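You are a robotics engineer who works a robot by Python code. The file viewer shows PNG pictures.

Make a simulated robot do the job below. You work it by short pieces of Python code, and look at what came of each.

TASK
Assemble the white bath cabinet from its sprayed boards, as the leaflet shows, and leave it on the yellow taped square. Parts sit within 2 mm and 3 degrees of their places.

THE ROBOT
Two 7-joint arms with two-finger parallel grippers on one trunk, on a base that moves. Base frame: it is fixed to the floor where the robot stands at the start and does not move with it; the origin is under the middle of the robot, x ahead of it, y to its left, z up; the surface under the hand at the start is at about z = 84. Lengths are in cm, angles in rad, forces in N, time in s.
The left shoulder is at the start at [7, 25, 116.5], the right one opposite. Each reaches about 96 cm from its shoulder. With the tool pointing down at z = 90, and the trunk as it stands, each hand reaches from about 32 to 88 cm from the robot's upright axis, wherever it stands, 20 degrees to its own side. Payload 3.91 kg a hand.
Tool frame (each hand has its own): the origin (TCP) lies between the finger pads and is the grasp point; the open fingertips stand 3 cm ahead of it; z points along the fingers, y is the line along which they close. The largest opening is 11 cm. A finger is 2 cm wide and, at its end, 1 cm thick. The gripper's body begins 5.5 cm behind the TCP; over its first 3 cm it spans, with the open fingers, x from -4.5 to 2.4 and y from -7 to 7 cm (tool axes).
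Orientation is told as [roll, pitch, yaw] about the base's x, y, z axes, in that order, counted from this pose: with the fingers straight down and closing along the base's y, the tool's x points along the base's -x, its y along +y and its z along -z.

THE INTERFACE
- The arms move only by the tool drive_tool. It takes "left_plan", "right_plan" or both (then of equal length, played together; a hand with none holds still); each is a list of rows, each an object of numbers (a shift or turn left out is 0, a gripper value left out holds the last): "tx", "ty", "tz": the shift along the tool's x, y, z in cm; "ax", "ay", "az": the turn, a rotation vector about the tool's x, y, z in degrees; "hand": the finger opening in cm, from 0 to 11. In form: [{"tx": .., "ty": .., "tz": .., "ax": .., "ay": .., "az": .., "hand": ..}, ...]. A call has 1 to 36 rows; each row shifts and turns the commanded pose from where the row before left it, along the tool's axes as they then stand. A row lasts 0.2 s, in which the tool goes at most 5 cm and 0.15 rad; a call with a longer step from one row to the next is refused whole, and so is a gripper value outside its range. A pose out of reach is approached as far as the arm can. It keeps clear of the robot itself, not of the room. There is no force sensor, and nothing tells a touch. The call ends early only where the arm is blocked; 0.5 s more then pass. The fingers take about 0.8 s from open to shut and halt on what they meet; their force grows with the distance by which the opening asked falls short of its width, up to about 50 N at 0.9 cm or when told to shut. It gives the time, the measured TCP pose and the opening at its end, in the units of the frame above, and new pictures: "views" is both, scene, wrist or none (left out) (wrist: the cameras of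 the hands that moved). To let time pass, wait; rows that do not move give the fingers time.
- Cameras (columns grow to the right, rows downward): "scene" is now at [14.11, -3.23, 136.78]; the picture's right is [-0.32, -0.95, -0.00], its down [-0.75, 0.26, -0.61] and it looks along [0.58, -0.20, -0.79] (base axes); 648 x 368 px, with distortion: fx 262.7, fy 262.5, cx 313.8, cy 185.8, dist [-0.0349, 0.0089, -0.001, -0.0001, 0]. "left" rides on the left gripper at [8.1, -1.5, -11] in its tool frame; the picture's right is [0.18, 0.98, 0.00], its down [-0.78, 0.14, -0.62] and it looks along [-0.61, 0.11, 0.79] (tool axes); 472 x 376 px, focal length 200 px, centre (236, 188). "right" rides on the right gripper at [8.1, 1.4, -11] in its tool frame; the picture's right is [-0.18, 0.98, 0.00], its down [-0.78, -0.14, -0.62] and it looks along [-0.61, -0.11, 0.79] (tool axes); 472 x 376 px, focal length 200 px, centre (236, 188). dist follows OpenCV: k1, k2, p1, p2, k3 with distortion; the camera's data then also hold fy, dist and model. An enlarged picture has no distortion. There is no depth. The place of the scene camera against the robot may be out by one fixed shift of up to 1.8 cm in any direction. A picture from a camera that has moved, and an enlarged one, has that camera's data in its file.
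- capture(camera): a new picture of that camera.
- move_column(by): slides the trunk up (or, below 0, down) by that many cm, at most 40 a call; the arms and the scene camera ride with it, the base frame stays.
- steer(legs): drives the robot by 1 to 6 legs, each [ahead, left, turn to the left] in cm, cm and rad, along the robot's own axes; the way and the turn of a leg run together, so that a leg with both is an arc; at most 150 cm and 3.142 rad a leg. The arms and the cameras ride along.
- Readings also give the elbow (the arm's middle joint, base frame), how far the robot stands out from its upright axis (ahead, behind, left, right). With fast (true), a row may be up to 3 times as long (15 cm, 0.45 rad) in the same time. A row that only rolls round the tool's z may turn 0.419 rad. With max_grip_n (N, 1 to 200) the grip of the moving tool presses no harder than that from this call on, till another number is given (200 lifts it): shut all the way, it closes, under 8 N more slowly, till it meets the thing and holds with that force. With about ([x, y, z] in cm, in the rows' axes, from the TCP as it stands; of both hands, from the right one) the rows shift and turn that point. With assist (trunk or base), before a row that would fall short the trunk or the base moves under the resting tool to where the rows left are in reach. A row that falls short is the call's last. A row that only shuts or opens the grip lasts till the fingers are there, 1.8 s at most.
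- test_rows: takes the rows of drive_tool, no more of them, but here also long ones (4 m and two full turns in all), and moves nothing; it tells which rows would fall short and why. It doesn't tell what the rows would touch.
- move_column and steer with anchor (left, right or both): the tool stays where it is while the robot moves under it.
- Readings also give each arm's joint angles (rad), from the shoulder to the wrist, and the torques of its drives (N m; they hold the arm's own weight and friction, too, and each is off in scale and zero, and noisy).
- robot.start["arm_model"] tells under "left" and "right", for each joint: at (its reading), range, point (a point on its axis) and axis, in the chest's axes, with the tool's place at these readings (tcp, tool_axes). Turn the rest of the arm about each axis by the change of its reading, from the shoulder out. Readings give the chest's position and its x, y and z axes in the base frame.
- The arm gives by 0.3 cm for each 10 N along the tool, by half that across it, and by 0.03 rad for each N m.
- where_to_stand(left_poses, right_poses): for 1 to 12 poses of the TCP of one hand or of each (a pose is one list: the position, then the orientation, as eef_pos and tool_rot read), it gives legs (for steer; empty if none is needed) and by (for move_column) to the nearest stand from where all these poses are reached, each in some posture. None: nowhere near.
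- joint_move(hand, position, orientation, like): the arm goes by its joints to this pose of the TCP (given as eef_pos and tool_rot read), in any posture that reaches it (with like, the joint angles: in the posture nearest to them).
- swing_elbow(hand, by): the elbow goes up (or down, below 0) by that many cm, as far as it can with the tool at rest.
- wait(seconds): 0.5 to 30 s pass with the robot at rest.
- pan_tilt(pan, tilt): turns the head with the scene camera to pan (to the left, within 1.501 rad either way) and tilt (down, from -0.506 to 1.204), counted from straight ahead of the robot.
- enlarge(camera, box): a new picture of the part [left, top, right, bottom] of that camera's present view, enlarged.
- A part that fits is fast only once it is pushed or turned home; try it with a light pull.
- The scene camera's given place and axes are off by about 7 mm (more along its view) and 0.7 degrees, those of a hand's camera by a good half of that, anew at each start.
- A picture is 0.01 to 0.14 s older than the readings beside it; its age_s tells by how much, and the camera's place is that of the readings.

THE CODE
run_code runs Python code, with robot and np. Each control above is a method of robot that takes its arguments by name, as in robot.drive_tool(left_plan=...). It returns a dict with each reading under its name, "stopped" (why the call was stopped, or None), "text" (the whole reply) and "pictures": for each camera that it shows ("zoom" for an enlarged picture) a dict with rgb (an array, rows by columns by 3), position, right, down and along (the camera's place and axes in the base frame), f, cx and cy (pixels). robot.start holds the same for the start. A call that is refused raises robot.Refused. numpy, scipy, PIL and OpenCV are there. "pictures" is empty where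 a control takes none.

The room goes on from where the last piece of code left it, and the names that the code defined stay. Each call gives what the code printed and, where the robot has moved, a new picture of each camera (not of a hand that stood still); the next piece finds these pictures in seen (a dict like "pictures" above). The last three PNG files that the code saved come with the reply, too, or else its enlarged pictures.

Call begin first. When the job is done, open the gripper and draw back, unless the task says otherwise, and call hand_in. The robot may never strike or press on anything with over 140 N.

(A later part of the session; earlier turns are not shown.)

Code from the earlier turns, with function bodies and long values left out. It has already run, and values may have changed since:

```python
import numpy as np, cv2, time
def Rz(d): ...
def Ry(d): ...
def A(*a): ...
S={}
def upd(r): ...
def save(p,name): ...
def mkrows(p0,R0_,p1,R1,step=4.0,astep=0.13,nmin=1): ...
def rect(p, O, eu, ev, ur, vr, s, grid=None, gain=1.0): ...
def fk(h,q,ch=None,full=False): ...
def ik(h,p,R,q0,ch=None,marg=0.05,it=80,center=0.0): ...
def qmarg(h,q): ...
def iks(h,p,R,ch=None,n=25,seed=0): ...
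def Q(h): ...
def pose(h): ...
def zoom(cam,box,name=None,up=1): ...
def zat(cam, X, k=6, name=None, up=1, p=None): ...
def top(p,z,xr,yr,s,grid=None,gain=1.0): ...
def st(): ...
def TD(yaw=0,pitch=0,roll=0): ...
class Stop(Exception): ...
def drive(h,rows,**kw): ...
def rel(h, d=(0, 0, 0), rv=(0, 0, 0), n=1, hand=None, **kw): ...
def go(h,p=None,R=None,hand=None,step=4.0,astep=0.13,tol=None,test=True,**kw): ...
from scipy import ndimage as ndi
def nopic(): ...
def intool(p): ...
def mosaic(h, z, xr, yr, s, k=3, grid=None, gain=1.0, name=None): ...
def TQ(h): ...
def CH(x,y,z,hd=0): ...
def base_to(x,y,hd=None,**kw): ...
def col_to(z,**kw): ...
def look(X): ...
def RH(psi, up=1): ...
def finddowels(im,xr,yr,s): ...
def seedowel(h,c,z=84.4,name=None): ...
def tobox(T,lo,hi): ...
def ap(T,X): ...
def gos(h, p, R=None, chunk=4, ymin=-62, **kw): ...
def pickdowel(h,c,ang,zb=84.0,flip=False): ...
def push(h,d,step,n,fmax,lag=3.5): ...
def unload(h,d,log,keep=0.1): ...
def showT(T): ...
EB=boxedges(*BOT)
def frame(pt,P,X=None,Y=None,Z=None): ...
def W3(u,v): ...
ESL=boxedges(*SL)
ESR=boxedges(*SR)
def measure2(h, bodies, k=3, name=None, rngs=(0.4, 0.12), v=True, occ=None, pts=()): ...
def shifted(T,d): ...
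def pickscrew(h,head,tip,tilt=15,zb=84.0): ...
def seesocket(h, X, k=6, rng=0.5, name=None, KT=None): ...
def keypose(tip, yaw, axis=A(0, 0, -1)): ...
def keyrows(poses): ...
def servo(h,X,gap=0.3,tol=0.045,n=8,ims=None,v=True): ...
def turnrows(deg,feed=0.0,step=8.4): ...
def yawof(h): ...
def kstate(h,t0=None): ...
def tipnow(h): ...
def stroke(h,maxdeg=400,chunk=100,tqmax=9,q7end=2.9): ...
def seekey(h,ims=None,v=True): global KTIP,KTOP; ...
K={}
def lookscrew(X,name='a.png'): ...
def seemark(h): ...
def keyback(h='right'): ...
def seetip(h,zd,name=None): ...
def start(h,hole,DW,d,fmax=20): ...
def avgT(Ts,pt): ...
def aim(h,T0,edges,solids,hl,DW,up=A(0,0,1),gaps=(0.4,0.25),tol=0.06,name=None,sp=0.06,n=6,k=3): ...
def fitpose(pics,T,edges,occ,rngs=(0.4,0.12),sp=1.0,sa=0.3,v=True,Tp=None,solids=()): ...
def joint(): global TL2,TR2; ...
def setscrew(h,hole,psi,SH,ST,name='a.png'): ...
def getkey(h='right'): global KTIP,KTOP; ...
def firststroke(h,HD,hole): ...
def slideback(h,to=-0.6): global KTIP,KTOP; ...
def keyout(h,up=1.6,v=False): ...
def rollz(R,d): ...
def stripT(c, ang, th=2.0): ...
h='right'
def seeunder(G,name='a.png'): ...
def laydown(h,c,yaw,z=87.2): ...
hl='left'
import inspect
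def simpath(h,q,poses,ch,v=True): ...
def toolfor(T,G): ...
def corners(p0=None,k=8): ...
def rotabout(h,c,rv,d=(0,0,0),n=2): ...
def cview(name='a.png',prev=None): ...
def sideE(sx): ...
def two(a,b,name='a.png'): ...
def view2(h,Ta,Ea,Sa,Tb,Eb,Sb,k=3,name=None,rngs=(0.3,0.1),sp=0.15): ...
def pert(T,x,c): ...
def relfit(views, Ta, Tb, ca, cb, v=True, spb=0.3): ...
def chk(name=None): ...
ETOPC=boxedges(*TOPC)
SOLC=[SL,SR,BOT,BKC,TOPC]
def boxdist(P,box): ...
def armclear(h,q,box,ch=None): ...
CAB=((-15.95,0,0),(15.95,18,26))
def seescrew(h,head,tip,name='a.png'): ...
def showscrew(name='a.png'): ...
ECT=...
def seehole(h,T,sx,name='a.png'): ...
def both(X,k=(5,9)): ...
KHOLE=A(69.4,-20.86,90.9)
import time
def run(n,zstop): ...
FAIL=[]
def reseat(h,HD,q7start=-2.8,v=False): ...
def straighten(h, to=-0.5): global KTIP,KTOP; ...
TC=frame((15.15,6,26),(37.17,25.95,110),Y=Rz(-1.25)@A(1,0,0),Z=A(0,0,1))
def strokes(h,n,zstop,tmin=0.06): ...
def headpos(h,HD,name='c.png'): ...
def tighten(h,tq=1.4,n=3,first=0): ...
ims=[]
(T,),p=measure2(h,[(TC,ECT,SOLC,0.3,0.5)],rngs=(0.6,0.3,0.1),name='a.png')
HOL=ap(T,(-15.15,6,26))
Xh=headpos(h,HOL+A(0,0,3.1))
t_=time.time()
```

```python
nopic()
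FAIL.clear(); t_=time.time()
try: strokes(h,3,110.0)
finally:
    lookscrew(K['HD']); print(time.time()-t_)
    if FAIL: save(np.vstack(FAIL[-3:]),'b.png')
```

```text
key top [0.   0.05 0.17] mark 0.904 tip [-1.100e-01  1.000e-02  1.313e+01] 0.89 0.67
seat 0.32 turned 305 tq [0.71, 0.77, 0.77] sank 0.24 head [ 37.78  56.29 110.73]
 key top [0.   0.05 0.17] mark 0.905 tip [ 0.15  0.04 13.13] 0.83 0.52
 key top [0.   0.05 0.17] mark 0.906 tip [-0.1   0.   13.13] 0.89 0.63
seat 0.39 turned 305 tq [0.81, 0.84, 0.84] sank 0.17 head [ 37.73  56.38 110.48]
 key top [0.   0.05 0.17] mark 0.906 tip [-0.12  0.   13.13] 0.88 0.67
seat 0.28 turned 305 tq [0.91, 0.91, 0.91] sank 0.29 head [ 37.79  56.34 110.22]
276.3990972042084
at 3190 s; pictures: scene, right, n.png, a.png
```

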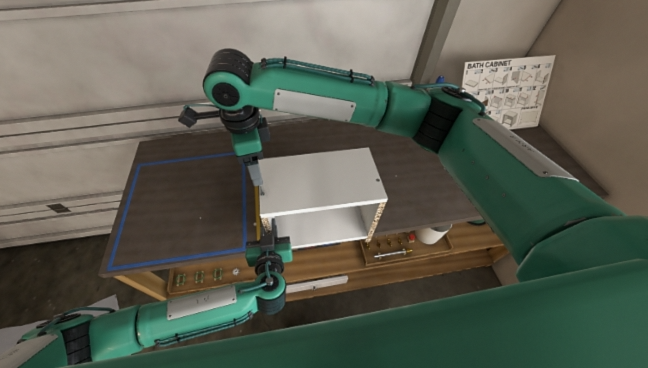

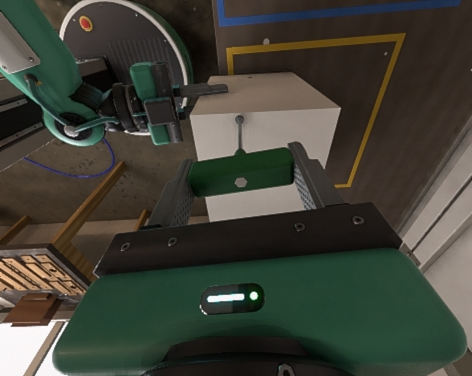

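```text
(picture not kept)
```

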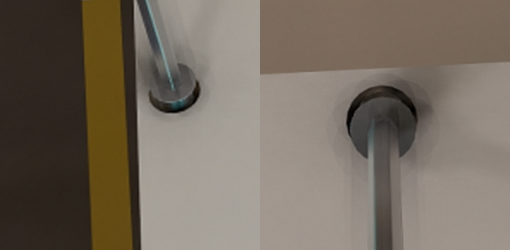

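```python
nopic()
FAIL.clear()
try: print(tighten(h,n=2,first=200))
finally:
    lookscrew(K['HD'])
    if FAIL: save(np.vstack(FAIL[-3:]),'b.png')
```

```text
key top [0.   0.05 0.17] mark 0.905 tip [-0.13  0.   13.13] 0.87 0.64
[0.81, 0.93, 0.98, 0.9]
seat 0.34 turned 306 [0.96, 0.95, 0.92, 0.99, 0.96, 0.98, 1.01, 0.87, 1.02, 0.99, 0.78] [ 37.81  56.32 109.96]
 key top [0.   0.05 0.17] mark 0.899 tip [-0.14  0.   13.13] 0.88 0.55
seat 0.28 turned 150 [0.85, 0.94, 0.99, 0.98, 0.93, 0.92, 0.99, 1.01, 1.0, 0.84, 1.02, 1.01, 1.0, 1.2, 1.51] [ 37.72  56.3  109.84]
True
at 3241 s; pictures: scene, right, n.png, a.png
```

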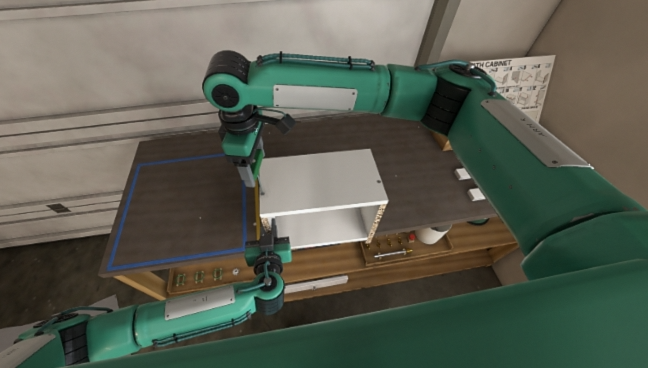

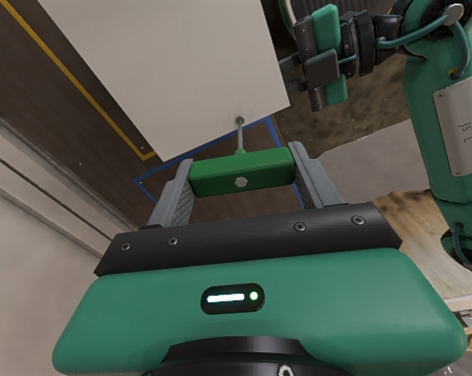

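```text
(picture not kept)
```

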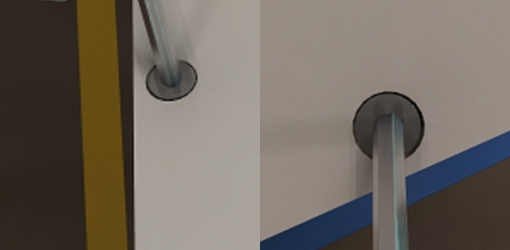

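```python
nopic()
keyout(h,3); K['in']=False; rel(h,(0,0,4),n=2); lookscrew(K['HD'],'b.png')
drive(hl,[dict(hand=1.4),dict(hand=4),dict(),dict()]); rel(hl,-pose(hl)[1][:,2]*8,n=3)
gos(hl,A(24,72,102),TD(0,-75)); gos(hl,A(36,80,112),TD(0,-40)); gos(hl,A(42,84,135),TD(0))
gos(h,*keypose(A(38,35,120),60)); gos(h,*keypose(A(40,18,120),10)); seekey(h)
base_to(-1,10,-10); col_to(138); look(A(65,-15,90)); st()
gos(h,*keypose(A(69.4,-20.86,99),0)); go(h,*keypose(KHOLE+A(0,0,1.5),0),step=2,tol=0.08); ims=[]; seekey(h,ims)
z=zat(h,KHOLE,7); im=top(z,90.9,(67.5,71.5),(-22.7,-18.7),80,grid=1); save(im,'a.png'); print(tipnow(h)); save(ims[0],'c.png')
```

```text
key top [0.   0.05 0.18] mark 0.915 tip [-0.14  0.   13.14] 0.84 0.78
left [ 60.35  33.3  127.49] rpy [ 0.2 -0.1 -9.6] open 4.0 q [ 1.46  0.99 -1.19  1.81  1.57 -1.86  0.8 ] elb [ 38.  61. 136.]
right [ 47.2  -31.54 125.59] rpy [0.3 0.6 0.4] open 7.49 q [ 1.52  1.03 -1.31  1.87  1.61 -1.78  0.66] elb [ 17. -52. 137.]
base [ -1.3   9.9 -10. ] chestz 137.79 t 3267.4
 key top [0.   0.05 0.18] mark 0.915 tip [-0.13 -0.   13.14] 0.71 0.69
[ 69.3725368  -20.64920037  92.34611304]
at 3275 s; pictures: scene, right, left, b.png, a.png, c.png
```

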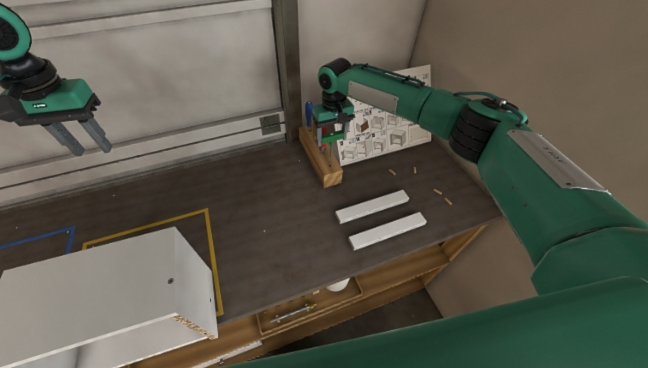

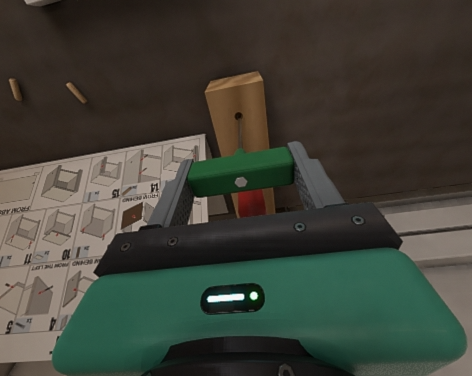

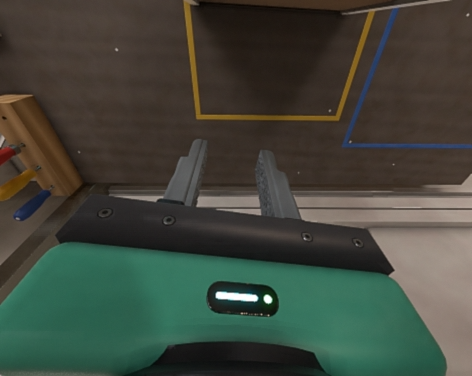

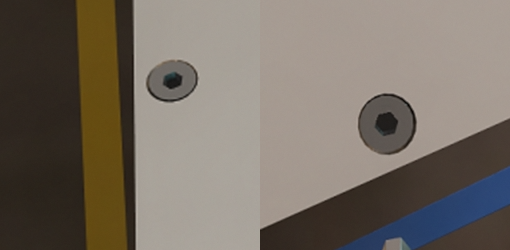

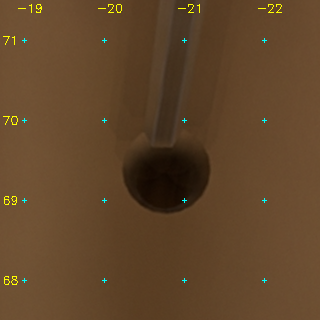

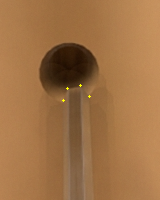

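```python
nopic()
rel(h,(0,-0.1,0)); keyback(); z=zat('scene',A(70,-20,95),6,'a.png')
gos(h,A(55,-22,116),TD(0),hand=6); gos(h,A(46,-5,124),TD(0))
gos(hl,A(50,36,128),TD(0,10),hand=11)
T0=frame((-15.15,6,26),(37.72,56.3,110),Y=Rz(-2.5)@A(1,0,0),Z=A(0,0,1)); gos(hl,A(42,41,130),TD(0,10))
(T,),p=measure2(hl,[(T0,[e for e in ETOPC if '+Z' in e[4]],SOLC,0.4,1.0)],rngs=(0.9,0.3,0.1),name='b.png'); showT(T); print(np.degrees(np.arctan2(T[1][1,1],T[1][0,1])))
```

```text
[ 0.1 -0.   0. ]
push 0.11/-0 0.34/-0 0.41/0 0.64/0 0.78/3 0.78/7
tip [ 69.34 -20.72  84.43]
fit shift [-0.02 -0.09  0.08] turn [0.07 0.35 0.3 ] -Y+Z:125/0.006 +Y+Z:87/0.010 -X+Z:51/0.003 +X+Z:65/0.005
o [30.88 41.33 84.13] X [-0.038 -0.999 -0.001] Y [ 0.999 -0.038 -0.006] Z [ 0.006 -0.001  1.   ]
-2.197402785906989
at 3291 s; pictures: scene, right, left, n.png, a.png, b.png
```

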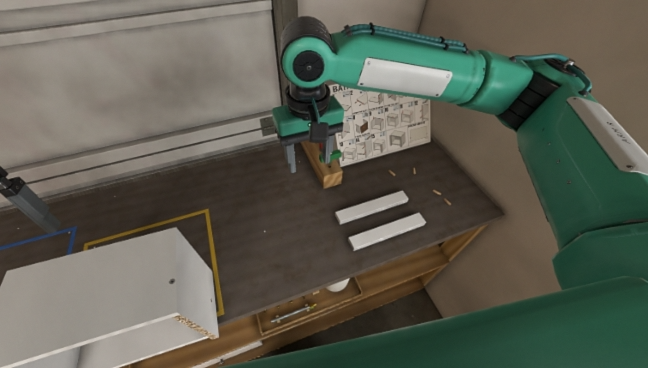

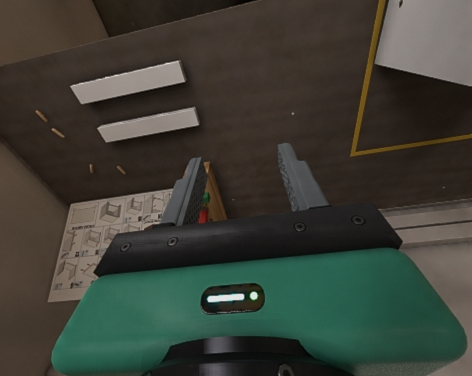

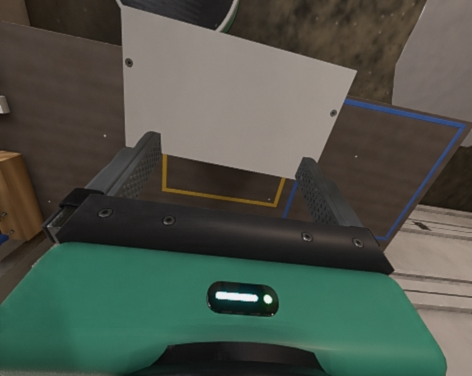

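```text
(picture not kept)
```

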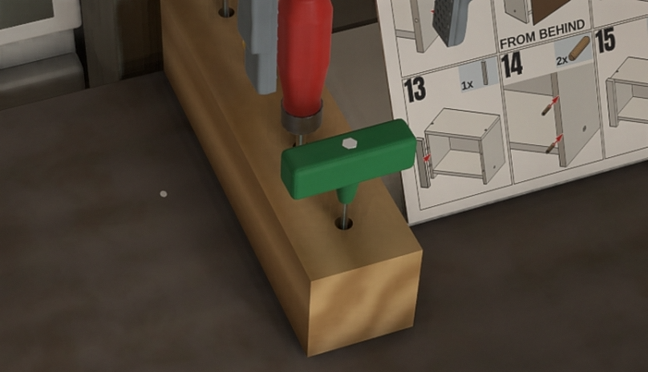

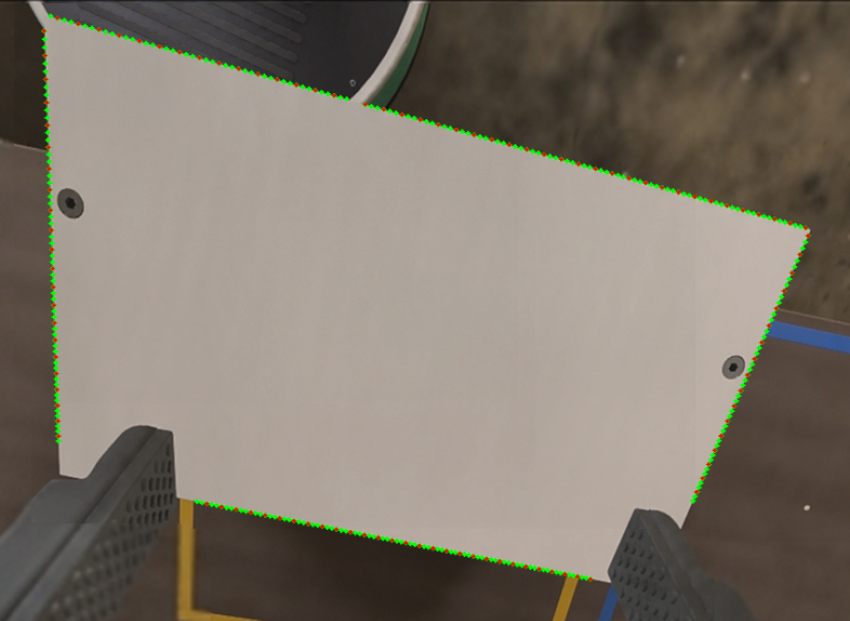

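```python
nopic()
TC=frame((0,0,26),(31.04,41.3,110),Y=Rz(-2.2)@A(1,0,0),Z=A(0,0,1))
code='''
def grip(h,w,f=None):
    kw={} if f is None else dict(max_grip_n=f)
    drive(h,[dict(hand=float(w))]+([dict(),dict(),dict()] if w==0 else []),**kw); return S[h+'_opening']
def putdowel(h,c,ang,DW):
    R=TD(ang); P=A(c[0],c[1],84.4)-R@(DW-A(1.5,0,0)); gos(h,P+A(0,0,6),R); go(h,P+A(0,0,0.6),R,step=2,tol=0.12)
    log=push(h,(0,0,-1),0.15,10,4,lag=0.4); unload(h,(0,0,-1),log,0.05); drive(h,[dict(hand=1.0),dict(),dict(hand=2.4),dict(),dict()]); rel(h,(0,0,6),n=3)
'''
exec(code); open('/workdir/runs/start0/lib.py','a').write(code)
gos(hl,A(46,52,134),TD(0),hand=2.4); col_to(133)
gos(h,A(55,-40,104),TD(0)); im=mosaic(h,84.4,(40,70),(-62,-40),25,grid=5,name='a.png'); DD=finddowels(im,(40,70),(-62,-40),25); print(DD)
DW=pickdowel(h,(63.65,-44.53),15.8); gos(h,A(58,-38,102),TD(0)); putdowel(h,(60,6),0,DW); print(seedowel(h,(60,6),name='b.png'))
```

```text
[(array([ 63.69, -44.5 ]), 15.8, 3.18, 2.32), (array([ 61.58, -53.25]), -29.7, 3.28, 2.34), (array([ 49.72, -55.03]), 30.0, 3.07, 2.63), (array([ 44.99, -55.82]), 9.9, 3.05, 2.62)]
gos: off [ 0.16  0.58 -0.17] [-0.   0.1 -0.1]
dowel [ 63.67 -44.39] 16.0 3.19
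grip 0.61 z 87.07
tip x 3.23 y 0.20 skew 3.2 width 0.84
push 0.08/-1 0.39/-0 0.40/0 0.56/0 0.58/4 0.58/5
(array([60.24206762,  5.86636202]), -2.858962346858541, 3.1901779724995833, 2.475)
at 3323 s; pictures: scene, right, left, n.png, a.png, b.png
```

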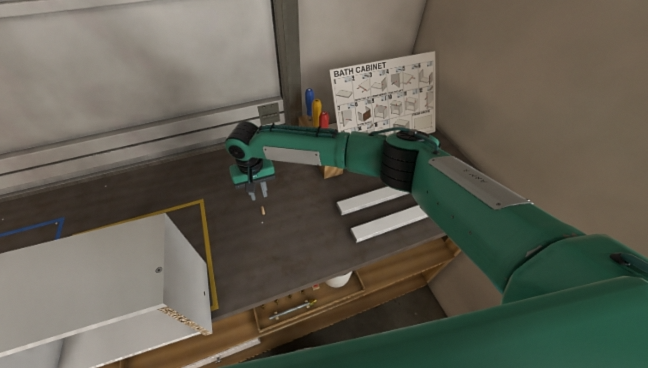

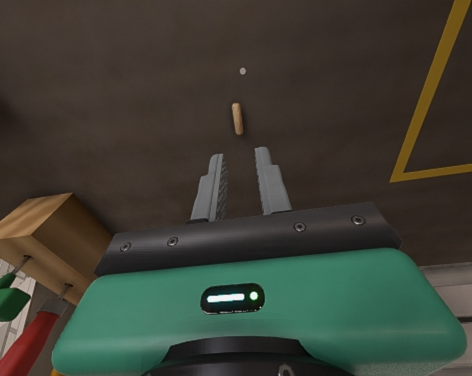

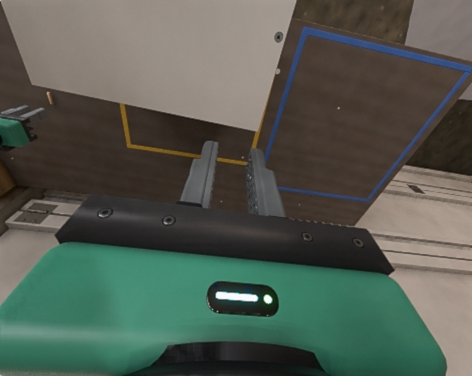

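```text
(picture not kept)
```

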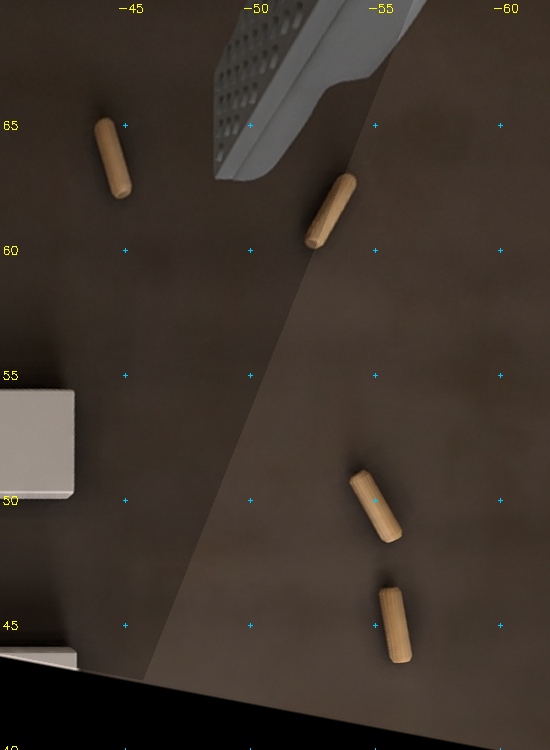

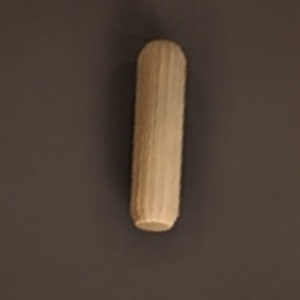

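```python
nopic()
gos(h,A(58,-38,102),TD(-10)); DW=pickdowel(h,(61.58,-53.25),-29.7); gos(h,A(58,-38,102),TD(0)); putdowel(h,(60,-1.5),0,DW); D2=seedowel(h,(60,-1.5)); print(D2)
gos(h,A(48,-25,116),TD(0))
TCF=frame((0,0,0),(45,41.5,84),Y=A(1,0,0),Z=A(0,0,1))
for b in[(-1,10,133,-10),(-1,6,133,-20),(-3,6,136,-25)]:
    for P in(A(61.7,5.8,87),A(61.5,-1.5,87)):
        q,e=ik(hl,P,TD(-3),Q(hl),CH(*b),center=0.2); print(b,q.round(2),round(e,2),armclear(hl,q,tobox(TCF,*CAB),CH(*b)),armclear(hl,q,tobox(TC,*CAB),CH(*b)))
```

```text
dowel [ 61.59 -53.03] -29.5 3.2
grip 0.59 z 87.1
tip x 3.14 y 0.16 skew 3.1 width 0.83
push 0.10/1 0.23/1 0.59/1 0.60/2 0.66/3 0.66/9
(array([59.93511603, -1.71530647]), -2.3725327267147756, 3.1715415595311547, 2.4491666666666667)
(-1, 10, 133, -10) [ 1.08  0.31 -1.5   1.25  1.15 -1.35  1.1 ] 0.0 (np.float64(4.8), np.float64(1.6), array([ 45.,  38., 115.])) (np.float64(4.8), np.float64(2.7), array([ 45.,  38., 115.]))
(-1, 10, 133, -10) [ 1.09  0.13 -1.5   1.08  1.14 -1.36  1.1 ] 0.0 (np.float64(4.7), np.float64(3.3), array([ 45.,  31., 115.])) (np.float64(4.7), np.float64(3.0), array([ 45.,  31., 115.]))
(-1, 6, 133, -20) [ 1.02  0.65 -1.46  1.5   1.14 -1.32  1.18] 0.0 (np.float64(5.9), np.float64(1.8), array([ 48.,  39., 116.])) (np.float64(5.9), np.float64(4.4), array([ 48.,  39., 116.]))
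(-1, 6, 133, -20) [ 1.05  0.48 -1.48  1.38  1.14 -1.34  1.22] 0.0 (np.float64(5.2), np.float64(3.3), array([ 49.,  32., 115.])) (np.float64(5.2), np.float64(4.6), array([ 49.,  32., 115.]))
(-3, 6, 136, -25) [ 0.95  0.72 -1.42  1.46  1.13 -1.26  1.15] 0.0 (np.float64(8.1), np.float64(3.2), array([ 47.,  38., 118.])) (np.float64(8.1), np.float64(5.5), array([ 47.,  38., 118.]))
(-3, 6, 136, -25) [ 0.99  0.56 -1.44  1.34  1.13 -1.29  1.19] 0.0 (np.float64(7.1), np.float64(4.9), array([ 49.,  31., 117.])) (np.float64(7.1), np.float64(5.5), array([ 49.,  31., 117.]))
at 3362 s; pictures: scene, right, n.png
```

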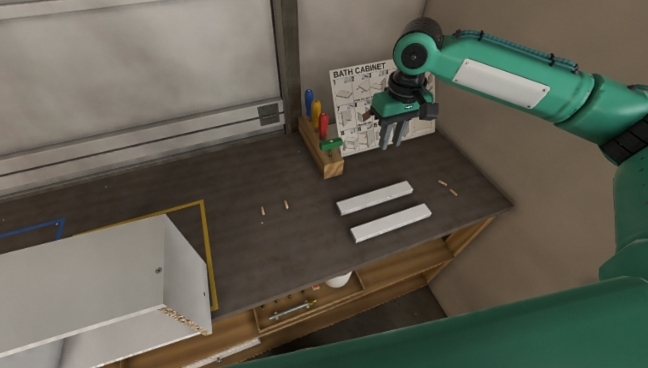

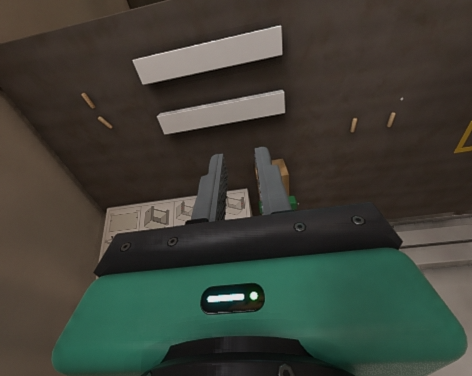

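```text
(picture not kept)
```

```python
nopic()
for b in[(-1,10,145,-10),(0,2,145,-10),(0,2,145,-20)]:
  for g in([1.5,0.5,-2.1,1.2,1.9,-1.2,0.8],[1.1,0.3,-1.5,1.2,1.15,-1.35,1.1]):
    for P in(A(61.7,5.8,87),A(61.5,-1.7,87)):
        q,e=ik(hl,P,TD(-3),g,CH(*b)); print(b,q.round(2),round(e,2),armclear(hl,q,tobox(TCF,*CAB),CH(*b)))
st()
```

```text
(-1, 10, 145, -10) [ 1.22  0.1  -2.19  0.93  1.66 -0.85  1.03] 0.0 (np.float64(20.3), np.float64(11.4), array([ 47.,  30., 130.]))
(-1, 10, 145, -10) [ 1.16 -0.08 -2.16  0.69  1.72 -0.91  0.97] 0.0 (np.float64(18.6), np.float64(15.5), array([ 45.,  22., 128.]))
(-1, 10, 145, -10) [ 0.95  0.18 -1.55  0.93  1.11 -1.15  0.96] 0.0 (np.float64(12.2), np.float64(6.5), array([ 43.,  33., 122.]))
(-1, 10, 145, -10) [ 0.96 -0.02 -1.54  0.7   1.12 -1.14  0.93] 0.0 (np.float64(12.6), np.float64(10.7), array([ 42.,  25., 122.]))
(0, 2, 145, -10) [ 1.26  0.28 -2.23  1.13  1.59 -0.78  1.08] 0.0 (np.float64(22.2), np.float64(12.3), array([ 49.,  29., 132.]))
(0, 2, 145, -10) [ 1.23  0.12 -2.21  1.    1.64 -0.83  1.08] 0.0 (np.float64(21.1), np.float64(16.8), array([ 48.,  22., 131.]))
(0, 2, 145, -10) [ 0.93  0.38 -1.55  1.13  1.1  -1.14  0.98] 0.0 (np.float64(12.6), np.float64(6.7), array([ 43.,  33., 122.]))
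(0, 2, 145, -10) [ 0.94  0.21 -1.56  1.    1.09 -1.15  1.  ] 0.0 (np.float64(11.9), np.float64(9.8), array([ 44.,  27., 122.]))
(0, 2, 145, -20) [ 1.3   0.49 -2.29  1.31  1.51 -0.7   1.24] 0.0 (np.float64(24.3), np.float64(13.0), array([ 53.,  28., 134.]))
(0, 2, 145, -20) [ 1.28  0.34 -2.26  1.2   1.57 -0.75  1.26] 0.0 (np.float64(23.3), np.float64(17.8), array([ 53.,  22., 133.]))
(0, 2, 145, -20) [ 0.89  0.62 -1.54  1.31  1.09 -1.1   1.1 ] 0.0 (np.float64(13.8), np.float64(7.0), array([ 47.,  35., 124.]))
(0, 2, 145, -20) [ 0.91  0.46 -1.54  1.2   1.08 -1.13  1.14] 0.0 (np.float64(12.5), np.float64(9.6), array([ 48.,  28., 123.]))
left [ 45.73  51.99 129.14] rpy [ 0.2 -0.1 -0.3] open 2.33 q [ 1.44  1.58 -1.01  2.07  1.78 -1.95  0.7 ] elb [ 18.  73. 134.]
right [ 47.91 -25.26 115.82] rpy [0.1 0.1 0.3] open 2.42 q [ 1.41  0.93 -1.33  1.93  1.52 -1.71  0.81] elb [ 21. -51. 130.]
base [ -1.3   9.9 -10. ] chestz 133.28 t 3362.1
at 3362 s; pictures: n.png
```

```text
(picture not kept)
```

```python
nopic()
col_to(140); gos(hl,A(46,46,136),TD(0))
base_to(-14,56,0); look(A(45,41,92)); st()
RPu=Ry(30)@RH(0,1)
for P in(A(24,41.4,88.5),A(42.5,41.4,88.5)): print([(q.round(2).tolist(),round(qmarg(h,q),2)) for q in iks(h,P,RPu,CH(-14,56,132,0),n=24)[:4]])
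im=mosaic(hl,84,(34,76),(18,66),18,k=2,grid=5,name='a.png')
```

```text
left [ 25.66 100.6  136.03] rpy [ 0.2 -0.1 10.6] open 2.33 q [ 1.45  1.45 -0.98  2.13  1.82 -1.97  0.9 ] elb [ -2. 121. 140.]
right [ 40.5   30.75 122.65] rpy [-0.1  0.2 10.4] open 2.42 q [ 1.43  0.93 -1.34  1.93  1.53 -1.71  0.82] elb [ 18.   1. 137.]
base [-14.4  56.6   0.2] chestz 139.83 t 3369.0
[([-0.42, 0.36, -0.59, 2.2, 2.41, 0.89, 0.94], 0.31), ([0.43, 0.76, -1.59, 2.2, -0.63, -1.47, -1.48], 0.31), ([-0.3, 0.5, -0.75, 2.2, -0.75, -1.02, -2.03], 0.31), ([-0.67, -0.35, -0.11, 2.2, -0.12, -0.49, 2.89], 0.05)]
[([0.7, 0.67, -1.48, 1.87, -0.31, -1.19, -1.53], 0.64), ([0.21, 0.49, -0.83, 1.87, -0.4, -1.02, -2.03], 0.64), ([0.02, 0.27, -0.52, 1.87, 2.73, 0.9, 0.76], 0.13)]
at 3369 s; pictures: scene, right, left, n.png, a.png
```

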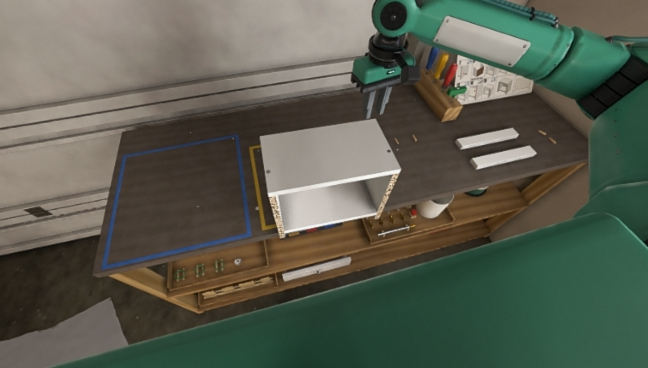

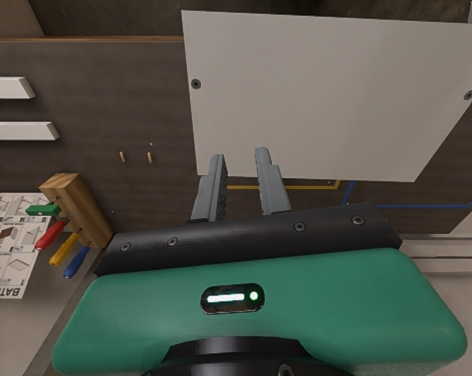

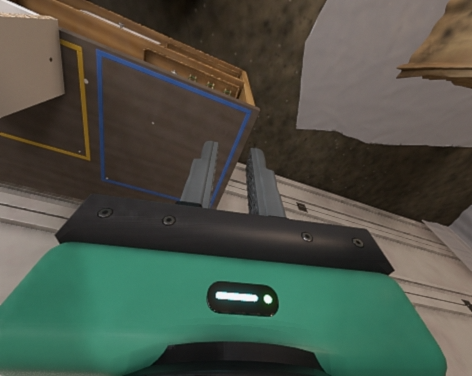

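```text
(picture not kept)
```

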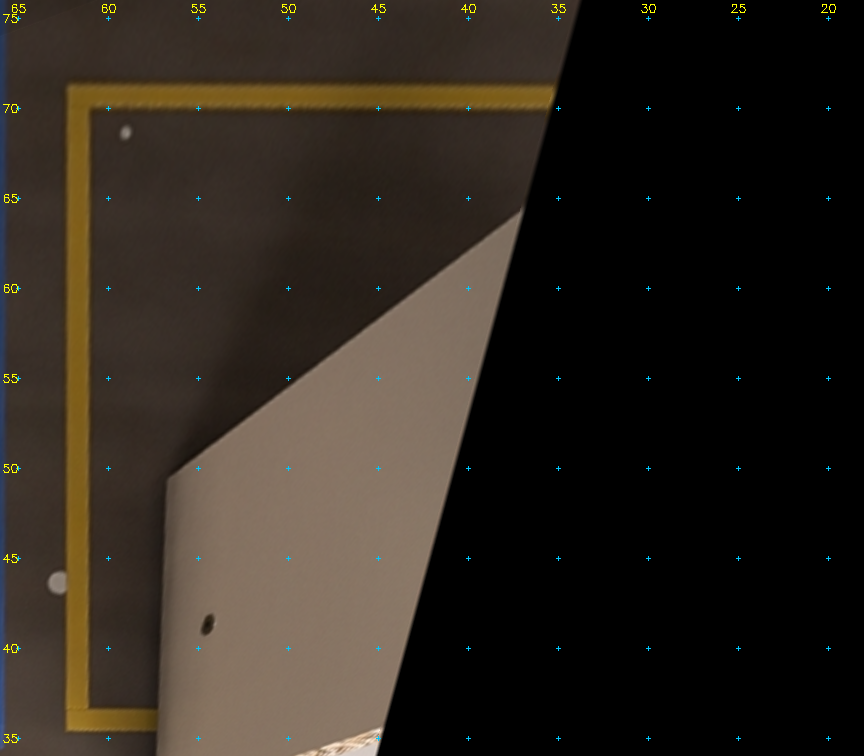

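```python
nopic()
path=[pose(h),(A(30,14,120),TD(70)),(A(24,14,112),TD(130,20)),(A(22,24,102),TD(175,45)),(A(22,41.4,94),RPu),(A(24,41.4,88.5),RPu)]
simpath(h,Q(h),path,None)
for P,R in path[1:4]: gos(h,P,R,hand=11)
st()
```

```text
[ 30.  14. 120.] [ 1.43  1.45 -1.45  2.12  1.55 -1.56 -0.55] marg 0.39 err 0.00
[ 24.  14. 112.] [ 0.93  1.54 -1.28  2.41  0.95 -1.43 -1.3 ] marg 0.11 err 0.00
[ 22.  24. 102.] [ 0.29  1.35 -1.27  2.45 -0.22 -1.16 -1.46] marg 0.05 err 1.57
[22.  41.4 94. ] [-0.    0.73 -1.18  2.17 -0.79 -1.25 -1.65] marg 0.08 err 0.00
[24.  41.4 88.5] [-0.01  0.67 -1.14  1.99 -0.83 -1.13 -1.58] marg 0.44 err 0.00
left [ 25.74 100.51 136.19] rpy [ 0.2 -0.1 10.6] open 2.33 q [ 1.44  1.45 -0.98  2.13  1.81 -1.97  0.9 ] elb [ -2. 121. 140.]
right [ 22.03  23.83 101.99] rpy [-1.00e-01  4.53e+01  1.75e+02] open 11.01 q [ 0.78  1.36 -1.81  2.46 -0.26 -1.18 -1.34] elb [  0.  -7. 132.]
base [-14.4  56.6   0.2] chestz 139.85 t 3378.6
at 3379 s; pictures: scene, right, n.png
```

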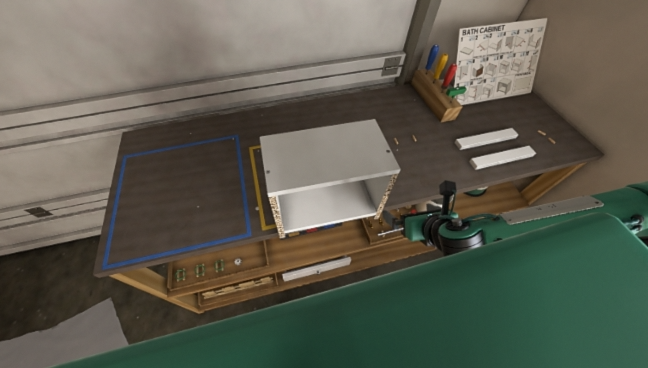

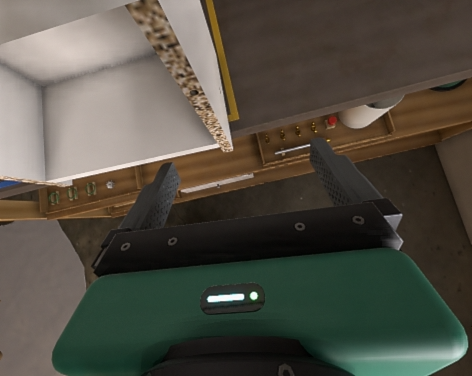

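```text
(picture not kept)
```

```python
nopic()
gos(h,A(22,41.4,94),RPu); gos(h,A(25,41.35,88.5),RPu); go(h,A(27.2,41.35,88.5),RPu,step=1,tol=0.1)
log=push(h,(1,0,0),0.4,8,25,lag=1.0)
z=zat('scene',A(33,41,90),3,'a.png',up=1.3); st()
```

```text
push 0.39/1 0.50/7 0.97/7 1.30/7 1.76/8 2.15/9 2.47/9 2.94/10
left [ 25.72 100.66 135.98] rpy [ 0.1 -0.1 10.6] open 2.33 q [ 1.44  1.45 -0.98  2.13  1.82 -1.97  0.9 ] elb [ -1. 121. 140.]
right [30.21 41.49 88.66] rpy [   0.2   60.2 -179.8] open 11.01 q [ 0.67  0.68 -1.84  1.92 -0.55 -1.38 -1.21] elb [ 13.   8. 114.]
base [-14.4  56.6   0.2] chestz 139.88 t 3389.7
at 3390 s; pictures: scene, right, n.png, a.png
```

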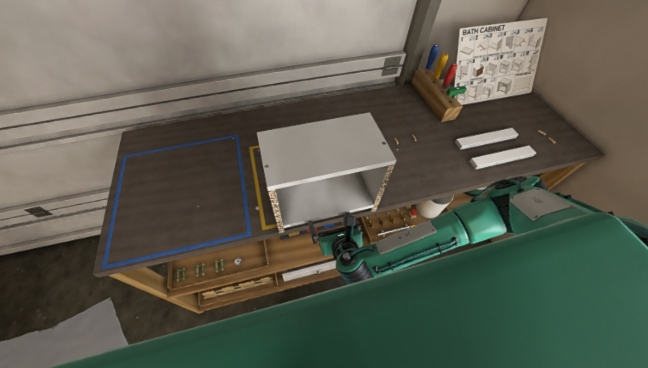

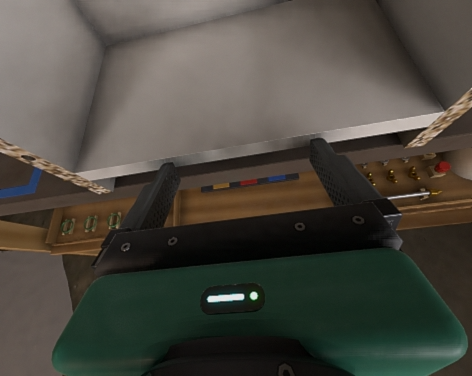

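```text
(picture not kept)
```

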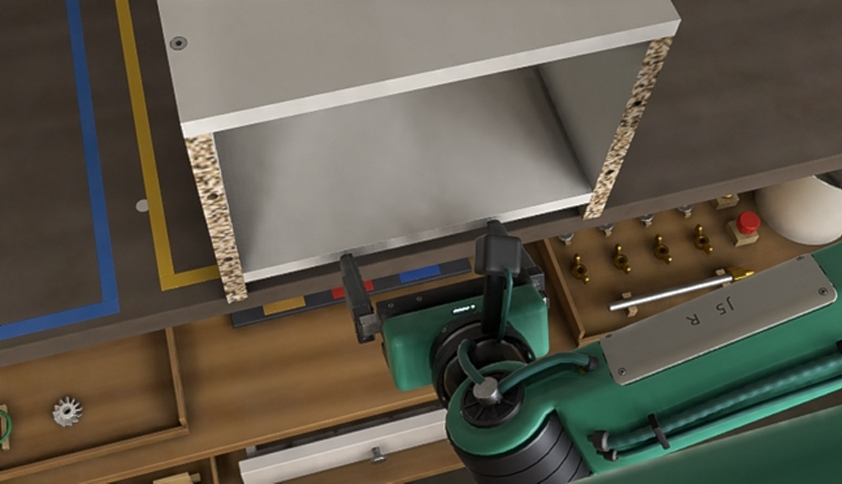

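```python
nopic()
for i in range(4):
    t0=TQ(h); x0=pose(h)[0][0]; rel(h,(2.95,0.04,0),n=5); print(pose(h)[0].round(2))
    if pose(h)[0][0]-x0<2.3: raise Stop('resists')
rel(h,(-5,0,1),n=3); gos(h,A(30,41.5,98),RPu)
TC=frame((0,0,0),(45,41.5,84),Y=A(1,0,0),Z=A(0,0,1))
ECF=[e for e in ESL+ESR if e[4] in('-X-Y','+X-Y','-Y-Z')]+[e for e in ETOPC if e[4] in('-Y+Z','-Y-Z')]+[e for e in EB if e[4] in('-Y+Z','-Y-Z')]
(T,),p=measure2(h,[(TC,ECF,SOLC,0.4,0.6)],rngs=(0.6,0.3,0.1),name='a.png'); showT(T)
```

```text
[33.08 41.51 88.55]
[36.12 41.4  88.54]
[38.96 41.51 88.52]
[41.9  41.56 88.6 ]
fit shift [-0.02 -0.05  0.11] turn [ 0.19 -0.05  0.38] -Y-Z:5/0.008 -X-Y:81/0.004 +X-Y:61/0.020 -Y-Z:6/0.006 -X-Y:52/0.013 +X-Y:52/0.008 -Y-Z:114/0.012 -Y+Z:114/0.017
o [44.99 41.47 84.11] X [ 0.007 -1.    -0.003] Y [1.    0.007 0.001] Z [-0.001 -0.003  1.   ]
at 3398 s; pictures: scene, right, n.png, a.png
```

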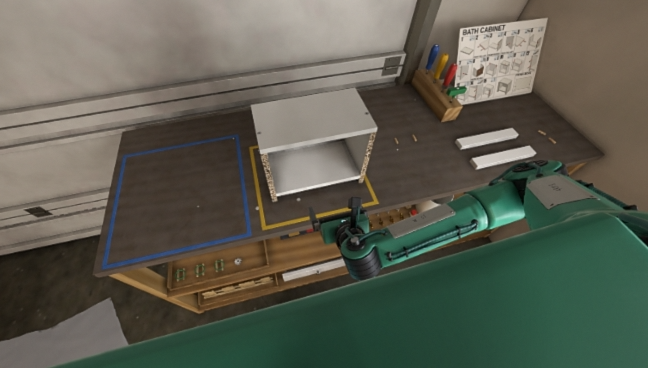

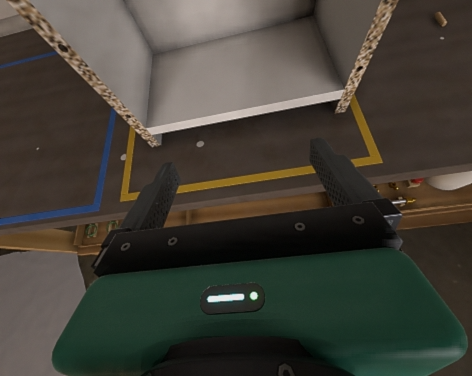

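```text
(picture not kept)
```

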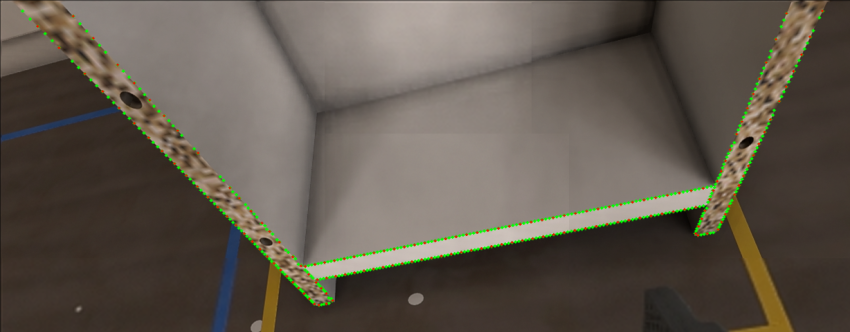

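```python
nopic()
TC=frame((0,0,0),(45.0,41.47,84),Y=Rz(0.38)@A(1,0,0),Z=A(0,0,1))
code='''
def gosc(h,p,R,mind=8.5,chunk=2,**kw):
    # like gos, watching the arm against the cabinet
    p0,R0_=pose(h); rows=mkrows(p0,R0_,A(p),R,kw.get('step',3.5),kw.get('astep',0.13))
    if 'hand' in kw: rows[0]['hand']=float(kw['hand'])
    t=robot.test_rows(**{h+'_plan':rows[:36]})['text']
    if not t.startswith('every row'): print(t); raise Stop('reach')
    for i in range(0,len(rows),chunk):
        drive(h,rows[i:i+chunk]); c=armclear(h,Q(h),tobox(TC,*CAB))
        if min(c[0]-2,c[1])<mind: print('clearance',c); raise Stop('clear')
'''
exec(code); open('/workdir/runs/start0/lib.py','a').write(inspect.getsource(boxdist) if False else code)
gos(h,A(30,22,106),TD(165,35)); gos(h,A(34,16,120),TD(90)); gos(h,A(38,22,128),TD(10),hand=2.4)
gos(hl,A(40,84,136),TD(0)); col_to(145)
base_to(-1,10,-10); look(A(55,10,84)); st()
gos(hl,A(61,8,122),TD(-3)); upd(robot.swing_elbow(hand='left',by=10)); st()
gosc(hl,A(61.8,5.8,95),TD(-3)); print(armclear(hl,Q(hl),tobox(TC,*CAB))); st()
```

```text
left [ 58.04  27.7  141.06] rpy [ -0.    0.2 -10.3] open 2.33 q [ 1.74  0.91 -1.38  1.85  1.76 -1.85  0.96] elb [ 41.  59. 150.]
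right [ 44.86 -32.62 133.45] rpy [-0.   0.1  0.3] open 2.36 q [ 1.47  1.12 -1.24  1.96  1.62 -1.81  0.67] elb [ 15. -53. 144.]
base [-0.3 10.4 -9.6] chestz 145.05 t 3419.1
left [ 61.04   8.24 122.32] rpy [ 0.1  0.2 -2.9] open 2.33 q [ 1.76  0.43 -1.94  1.62  1.74 -1.28  1.25] elb [ 49.  42. 152.]
right [ 44.84 -32.69 133.44] rpy [0.1 0.1 0.3] open 2.36 q [ 1.46  1.12 -1.24  1.97  1.62 -1.81  0.67] elb [ 15. -53. 144.]
base [-0.3 10.4 -9.6] chestz 145.23 t 3423.4
(np.float64(24.9), np.float64(15.1), array([ 50.,  34., 135.]))
left [61.87  5.47 95.07] rpy [ 0.1  0.3 -2.9] open 2.33 q [ 1.35  0.22 -2.08  1.21  1.54 -0.98  1.18] elb [ 49.  34. 135.]
right [ 44.88 -32.78 133.38] rpy [0.1 0.1 0.3] open 2.36 q [ 1.47  1.12 -1.23  1.96  1.62 -1.82  0.68] elb [ 15. -53. 144.]
base [-0.3 10.4 -9.6] chestz 144.68 t 3426.8
at 3427 s; pictures: scene, right, left, n.png
```

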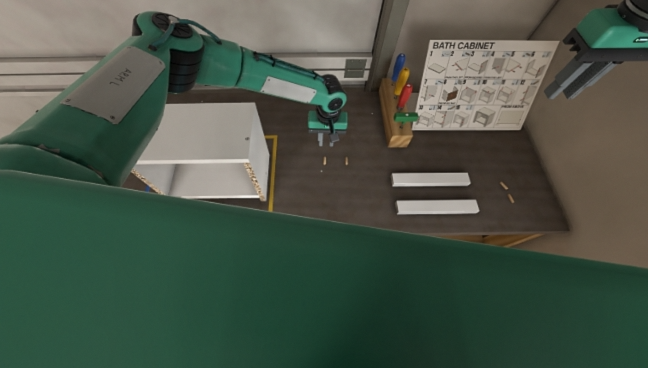

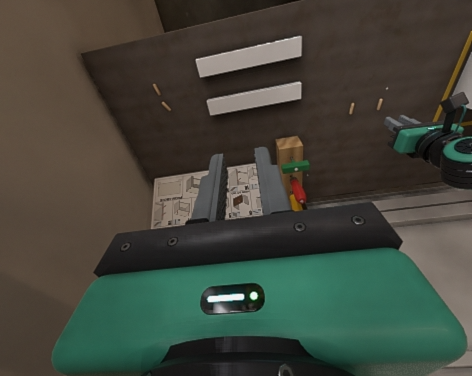

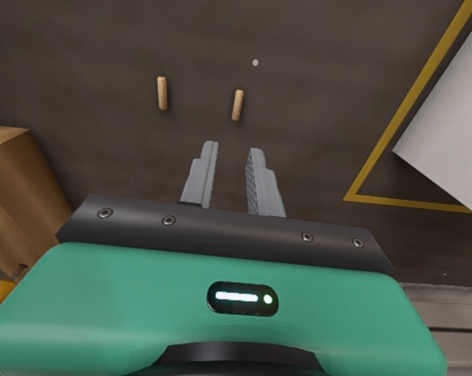

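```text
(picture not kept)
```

```python
nopic()
DWL=pickdowel(hl,(60.24,5.87),-2.9); print(armclear(hl,Q(hl),tobox(TC,*CAB)))
gosc(hl,A(60,6,122),TD(-3)); gos(hl,A(52,22,134),TD(0))
base_to(-8,50,0); col_to(140); look(A(48,50,100)); st()
def RI(T,sx,tilt):
    x=T[1][:,1]; z=-sx*T[1][:,0]*np.cos(np.radians(tilt))-T[1][:,2]*np.sin(np.radians(tilt)); return np.column_stack([x,np.cross(z,x),z])
R=RI(TC,-1,25); P=ap(TC,(-15.15,-0.5,7.6))-R@DWL; print(P)
path=[pose(hl),(A(36,78,128),TD(70)),(A(36,78,118),TD(170)),(A(37,72,102),R),(P-A(3,-3,0),R),(P,R)]
q=simpath(hl,Q(hl),path,None); print(fk(hl,q,None,True)[2].round(0))
```

```text
dowel [60.14  5.8 ] -2.7 3.21
grip 0.63 z 86.95
tip x 3.16 y -0.11 skew -3.5 width 0.83
(np.float64(23.5), np.float64(13.7), array([ 49.,  34., 133.]))
left [ 41.35  70.25 128.34] rpy [-0.3 -0.1  9.6] open 0.63 q [ 1.98  0.86 -1.86  2.08  1.82 -1.46  1.35] elb [ 25. 104. 151.]
right [ 43.7   14.89 127.92] rpy [-0.   0.3  9.6] open 2.36 q [ 1.45  1.12 -1.23  1.97  1.61 -1.8   0.67] elb [ 18. -11. 139.]
base [-7.8 50.  -0.3] chestz 140.2 t 3448.1
[41.22429271 58.90376317 92.80169931]
[ 36.  78. 128.] [ 1.86  1.13 -1.69  2.23  1.75 -1.61  2.33] marg 0.28 err 0.00
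[ 36.  78. 118.] [ 2.13  1.03 -2.52  1.82  2.23 -1.04  2.95] marg 0.05 err 27.00
[ 37.  72. 102.] [ 0.88  1.16 -1.55  1.83  2.59 -0.69  2.86] marg 0.05 err 24.42
[38.2 61.9 92.8] [ 0.74  0.86 -1.52  1.64  2.49 -0.56  2.87] marg 0.11 err 0.00
[41.2 58.9 92.8] [ 0.8   0.77 -1.55  1.56  2.5  -0.55  2.91] marg 0.10 err 0.00
[[ -1.  67. 140.]
 [ -1.  75. 140.]
 [  5.  83. 134.]
 [ 21. 101. 119.]
 [ 28.  94. 113.]
 [ 41.  76. 101.]
 [ 41.  71.  99.]]
at 3448 s; pictures: scene, right, left, n.png
```

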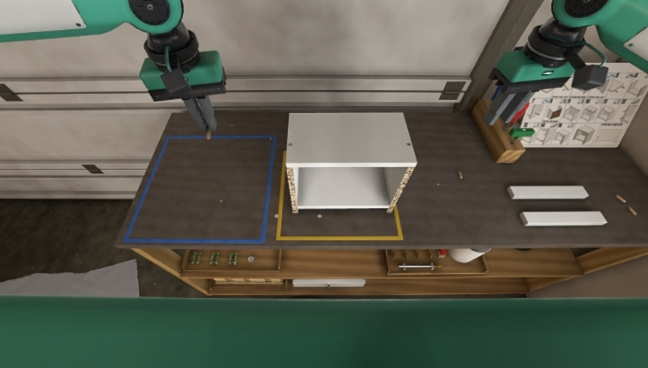

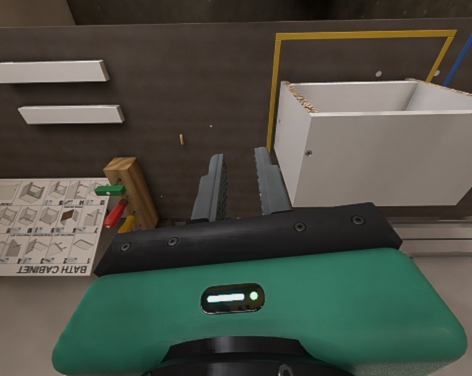

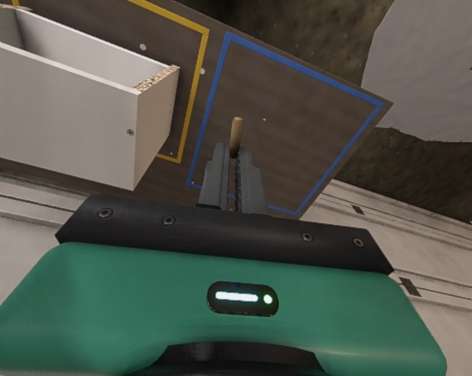

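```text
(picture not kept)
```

```python
nopic()
code='''
def RI(T,sx,tilt):
    x=T[1][:,1]; z=-sx*T[1][:,0]*np.cos(np.radians(tilt))-T[1][:,2]*np.sin(np.radians(tilt)); return np.column_stack([x,np.cross(z,x),z])
def seetip2(h,zd,name='c.png'):
    # dowel in the fingers: tip and skew, from its two long edges
    z=intool(zoom(h,[200,105,280,170])); s=100; im=rect(z,A(0,0,zd),A(0,1,0),A(-1,0,0),(-1,1),(-4,-1),s)
    f=cv2.GaussianBlur(np.log(im.astype(np.float32)+12),(0,0),1.0); cs=f[...,0]-f[...,2]
    gx=np.abs(cv2.Sobel(cs,cv2.CV_32F,1,0))*2+np.abs(cv2.Sobel(f.mean(2),cv2.CV_32F,1,0)); gx=np.sqrt(gx); rows=np.arange(150,265,3); best=(-1,)
    for sk in np.arange(-8,8.1,0.25):
        for c in np.arange(70,130,0.5):
            cc=c-np.tan(np.radians(sk))*(rows-200); sc=sum(ndi.map_coordinates(gx,[rows,cc+o],order=1).mean() for o in(-40.5,40.5))
            if sc>best[0]: best=(sc,sk,c)
    _,sk,c=best; rr=np.arange(20,200); pr=np.mean([ndi.map_coordinates(cs,[rr,c+o-np.tan(np.radians(sk))*(rr-200)],order=1) for o in(-10,-5,0,5,10)],0)
    ins=np.median(pr[-40:]); out=np.median(pr[:15]); k=np.nonzero(np.abs(pr-out)>0.5*abs(ins-out))[0]; k=[a for a in k if (np.abs(pr[a:a+15]-out)>0.4*abs(ins-out)).all()][0]
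    x=4-rr[k]/s-0.11; y=(c-np.tan(np.radians(sk))*((4-x)*s-200))/s-1
    for r in(rr[k],150,260):
        for o in(-40.5,0,40.5): cv2.circle(im,(int(round(c+o-np.tan(np.radians(sk))*(r-200))),int(r)),1,(0,255,255),-1)
    if name: save(im,name)
    print('tip x %.2f y %.2f skew %.1f'%(x,y,sk)); return A(x,y,zd),sk
'''
exec(code); open('/workdir/runs/start0/lib.py','a').write(code)
R=RI(TC,-1,25); P=ap(TC,(-15.15,-0.5,7.6))-R@DWL
path=[pose(hl),(A(36,78,126),TD(-80)),(A(36,78,116),TD(-170)),(A(37,72,102),R),(P-A(5,-4,-1),R)]
q=simpath(hl,Q(hl),path+[(P,R)],None)
for P_,R_ in path[1:]: gos(hl,P_,R_)
DWL,sk=seetip2(hl,DWL[2])
gos(h,A(46,40,124),TD(0),hand=0); gos(h,ap(TC,(-12,2.5,26+3+2.5)),TD(0)); st()
```

```text
[ 36.  78. 126.] [ 1.77  1.13 -1.65  2.24  1.7  -1.6  -0.28] marg 0.27 err 0.00
[ 36.  78. 116.] [ 1.46  1.13 -1.61  2.24  1.45 -1.5  -1.85] marg 0.26 err 0.00
[ 37.  72. 102.] [ 0.    0.67 -0.19  1.83  1.75 -1.32 -2.93] marg 0.08 err 0.00
[36.2 62.9 93.8] [-0.14  0.2   0.02  1.73  1.28 -1.54 -2.95] marg 0.05 err 10.10
[41.2 58.9 92.8] [ 0.15  0.48 -0.49  1.57  1.58 -1.11 -2.95] marg 0.05 err 9.40
tip x 3.12 y -0.04 skew -2.0
left [36.39 63.13 93.88] rpy [ 6.510e+01  1.000e-01 -1.796e+02] open 0.63 q [ 0.08  0.63 -0.52  1.72  1.7  -1.05 -3.01] elb [  4.  97. 107.]
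right [ 47.43  53.72 115.51] rpy [-0.4  0.4 -0.1] open 0.0 q [ 1.38  0.22 -1.47  1.61  1.38 -1.64  1.36] elb [ 38.  18. 133.]
base [-7.8 50.  -0.3] chestz 140.17 t 3467.7
at 3468 s; pictures: scene, right, left, n.png, c.png
```

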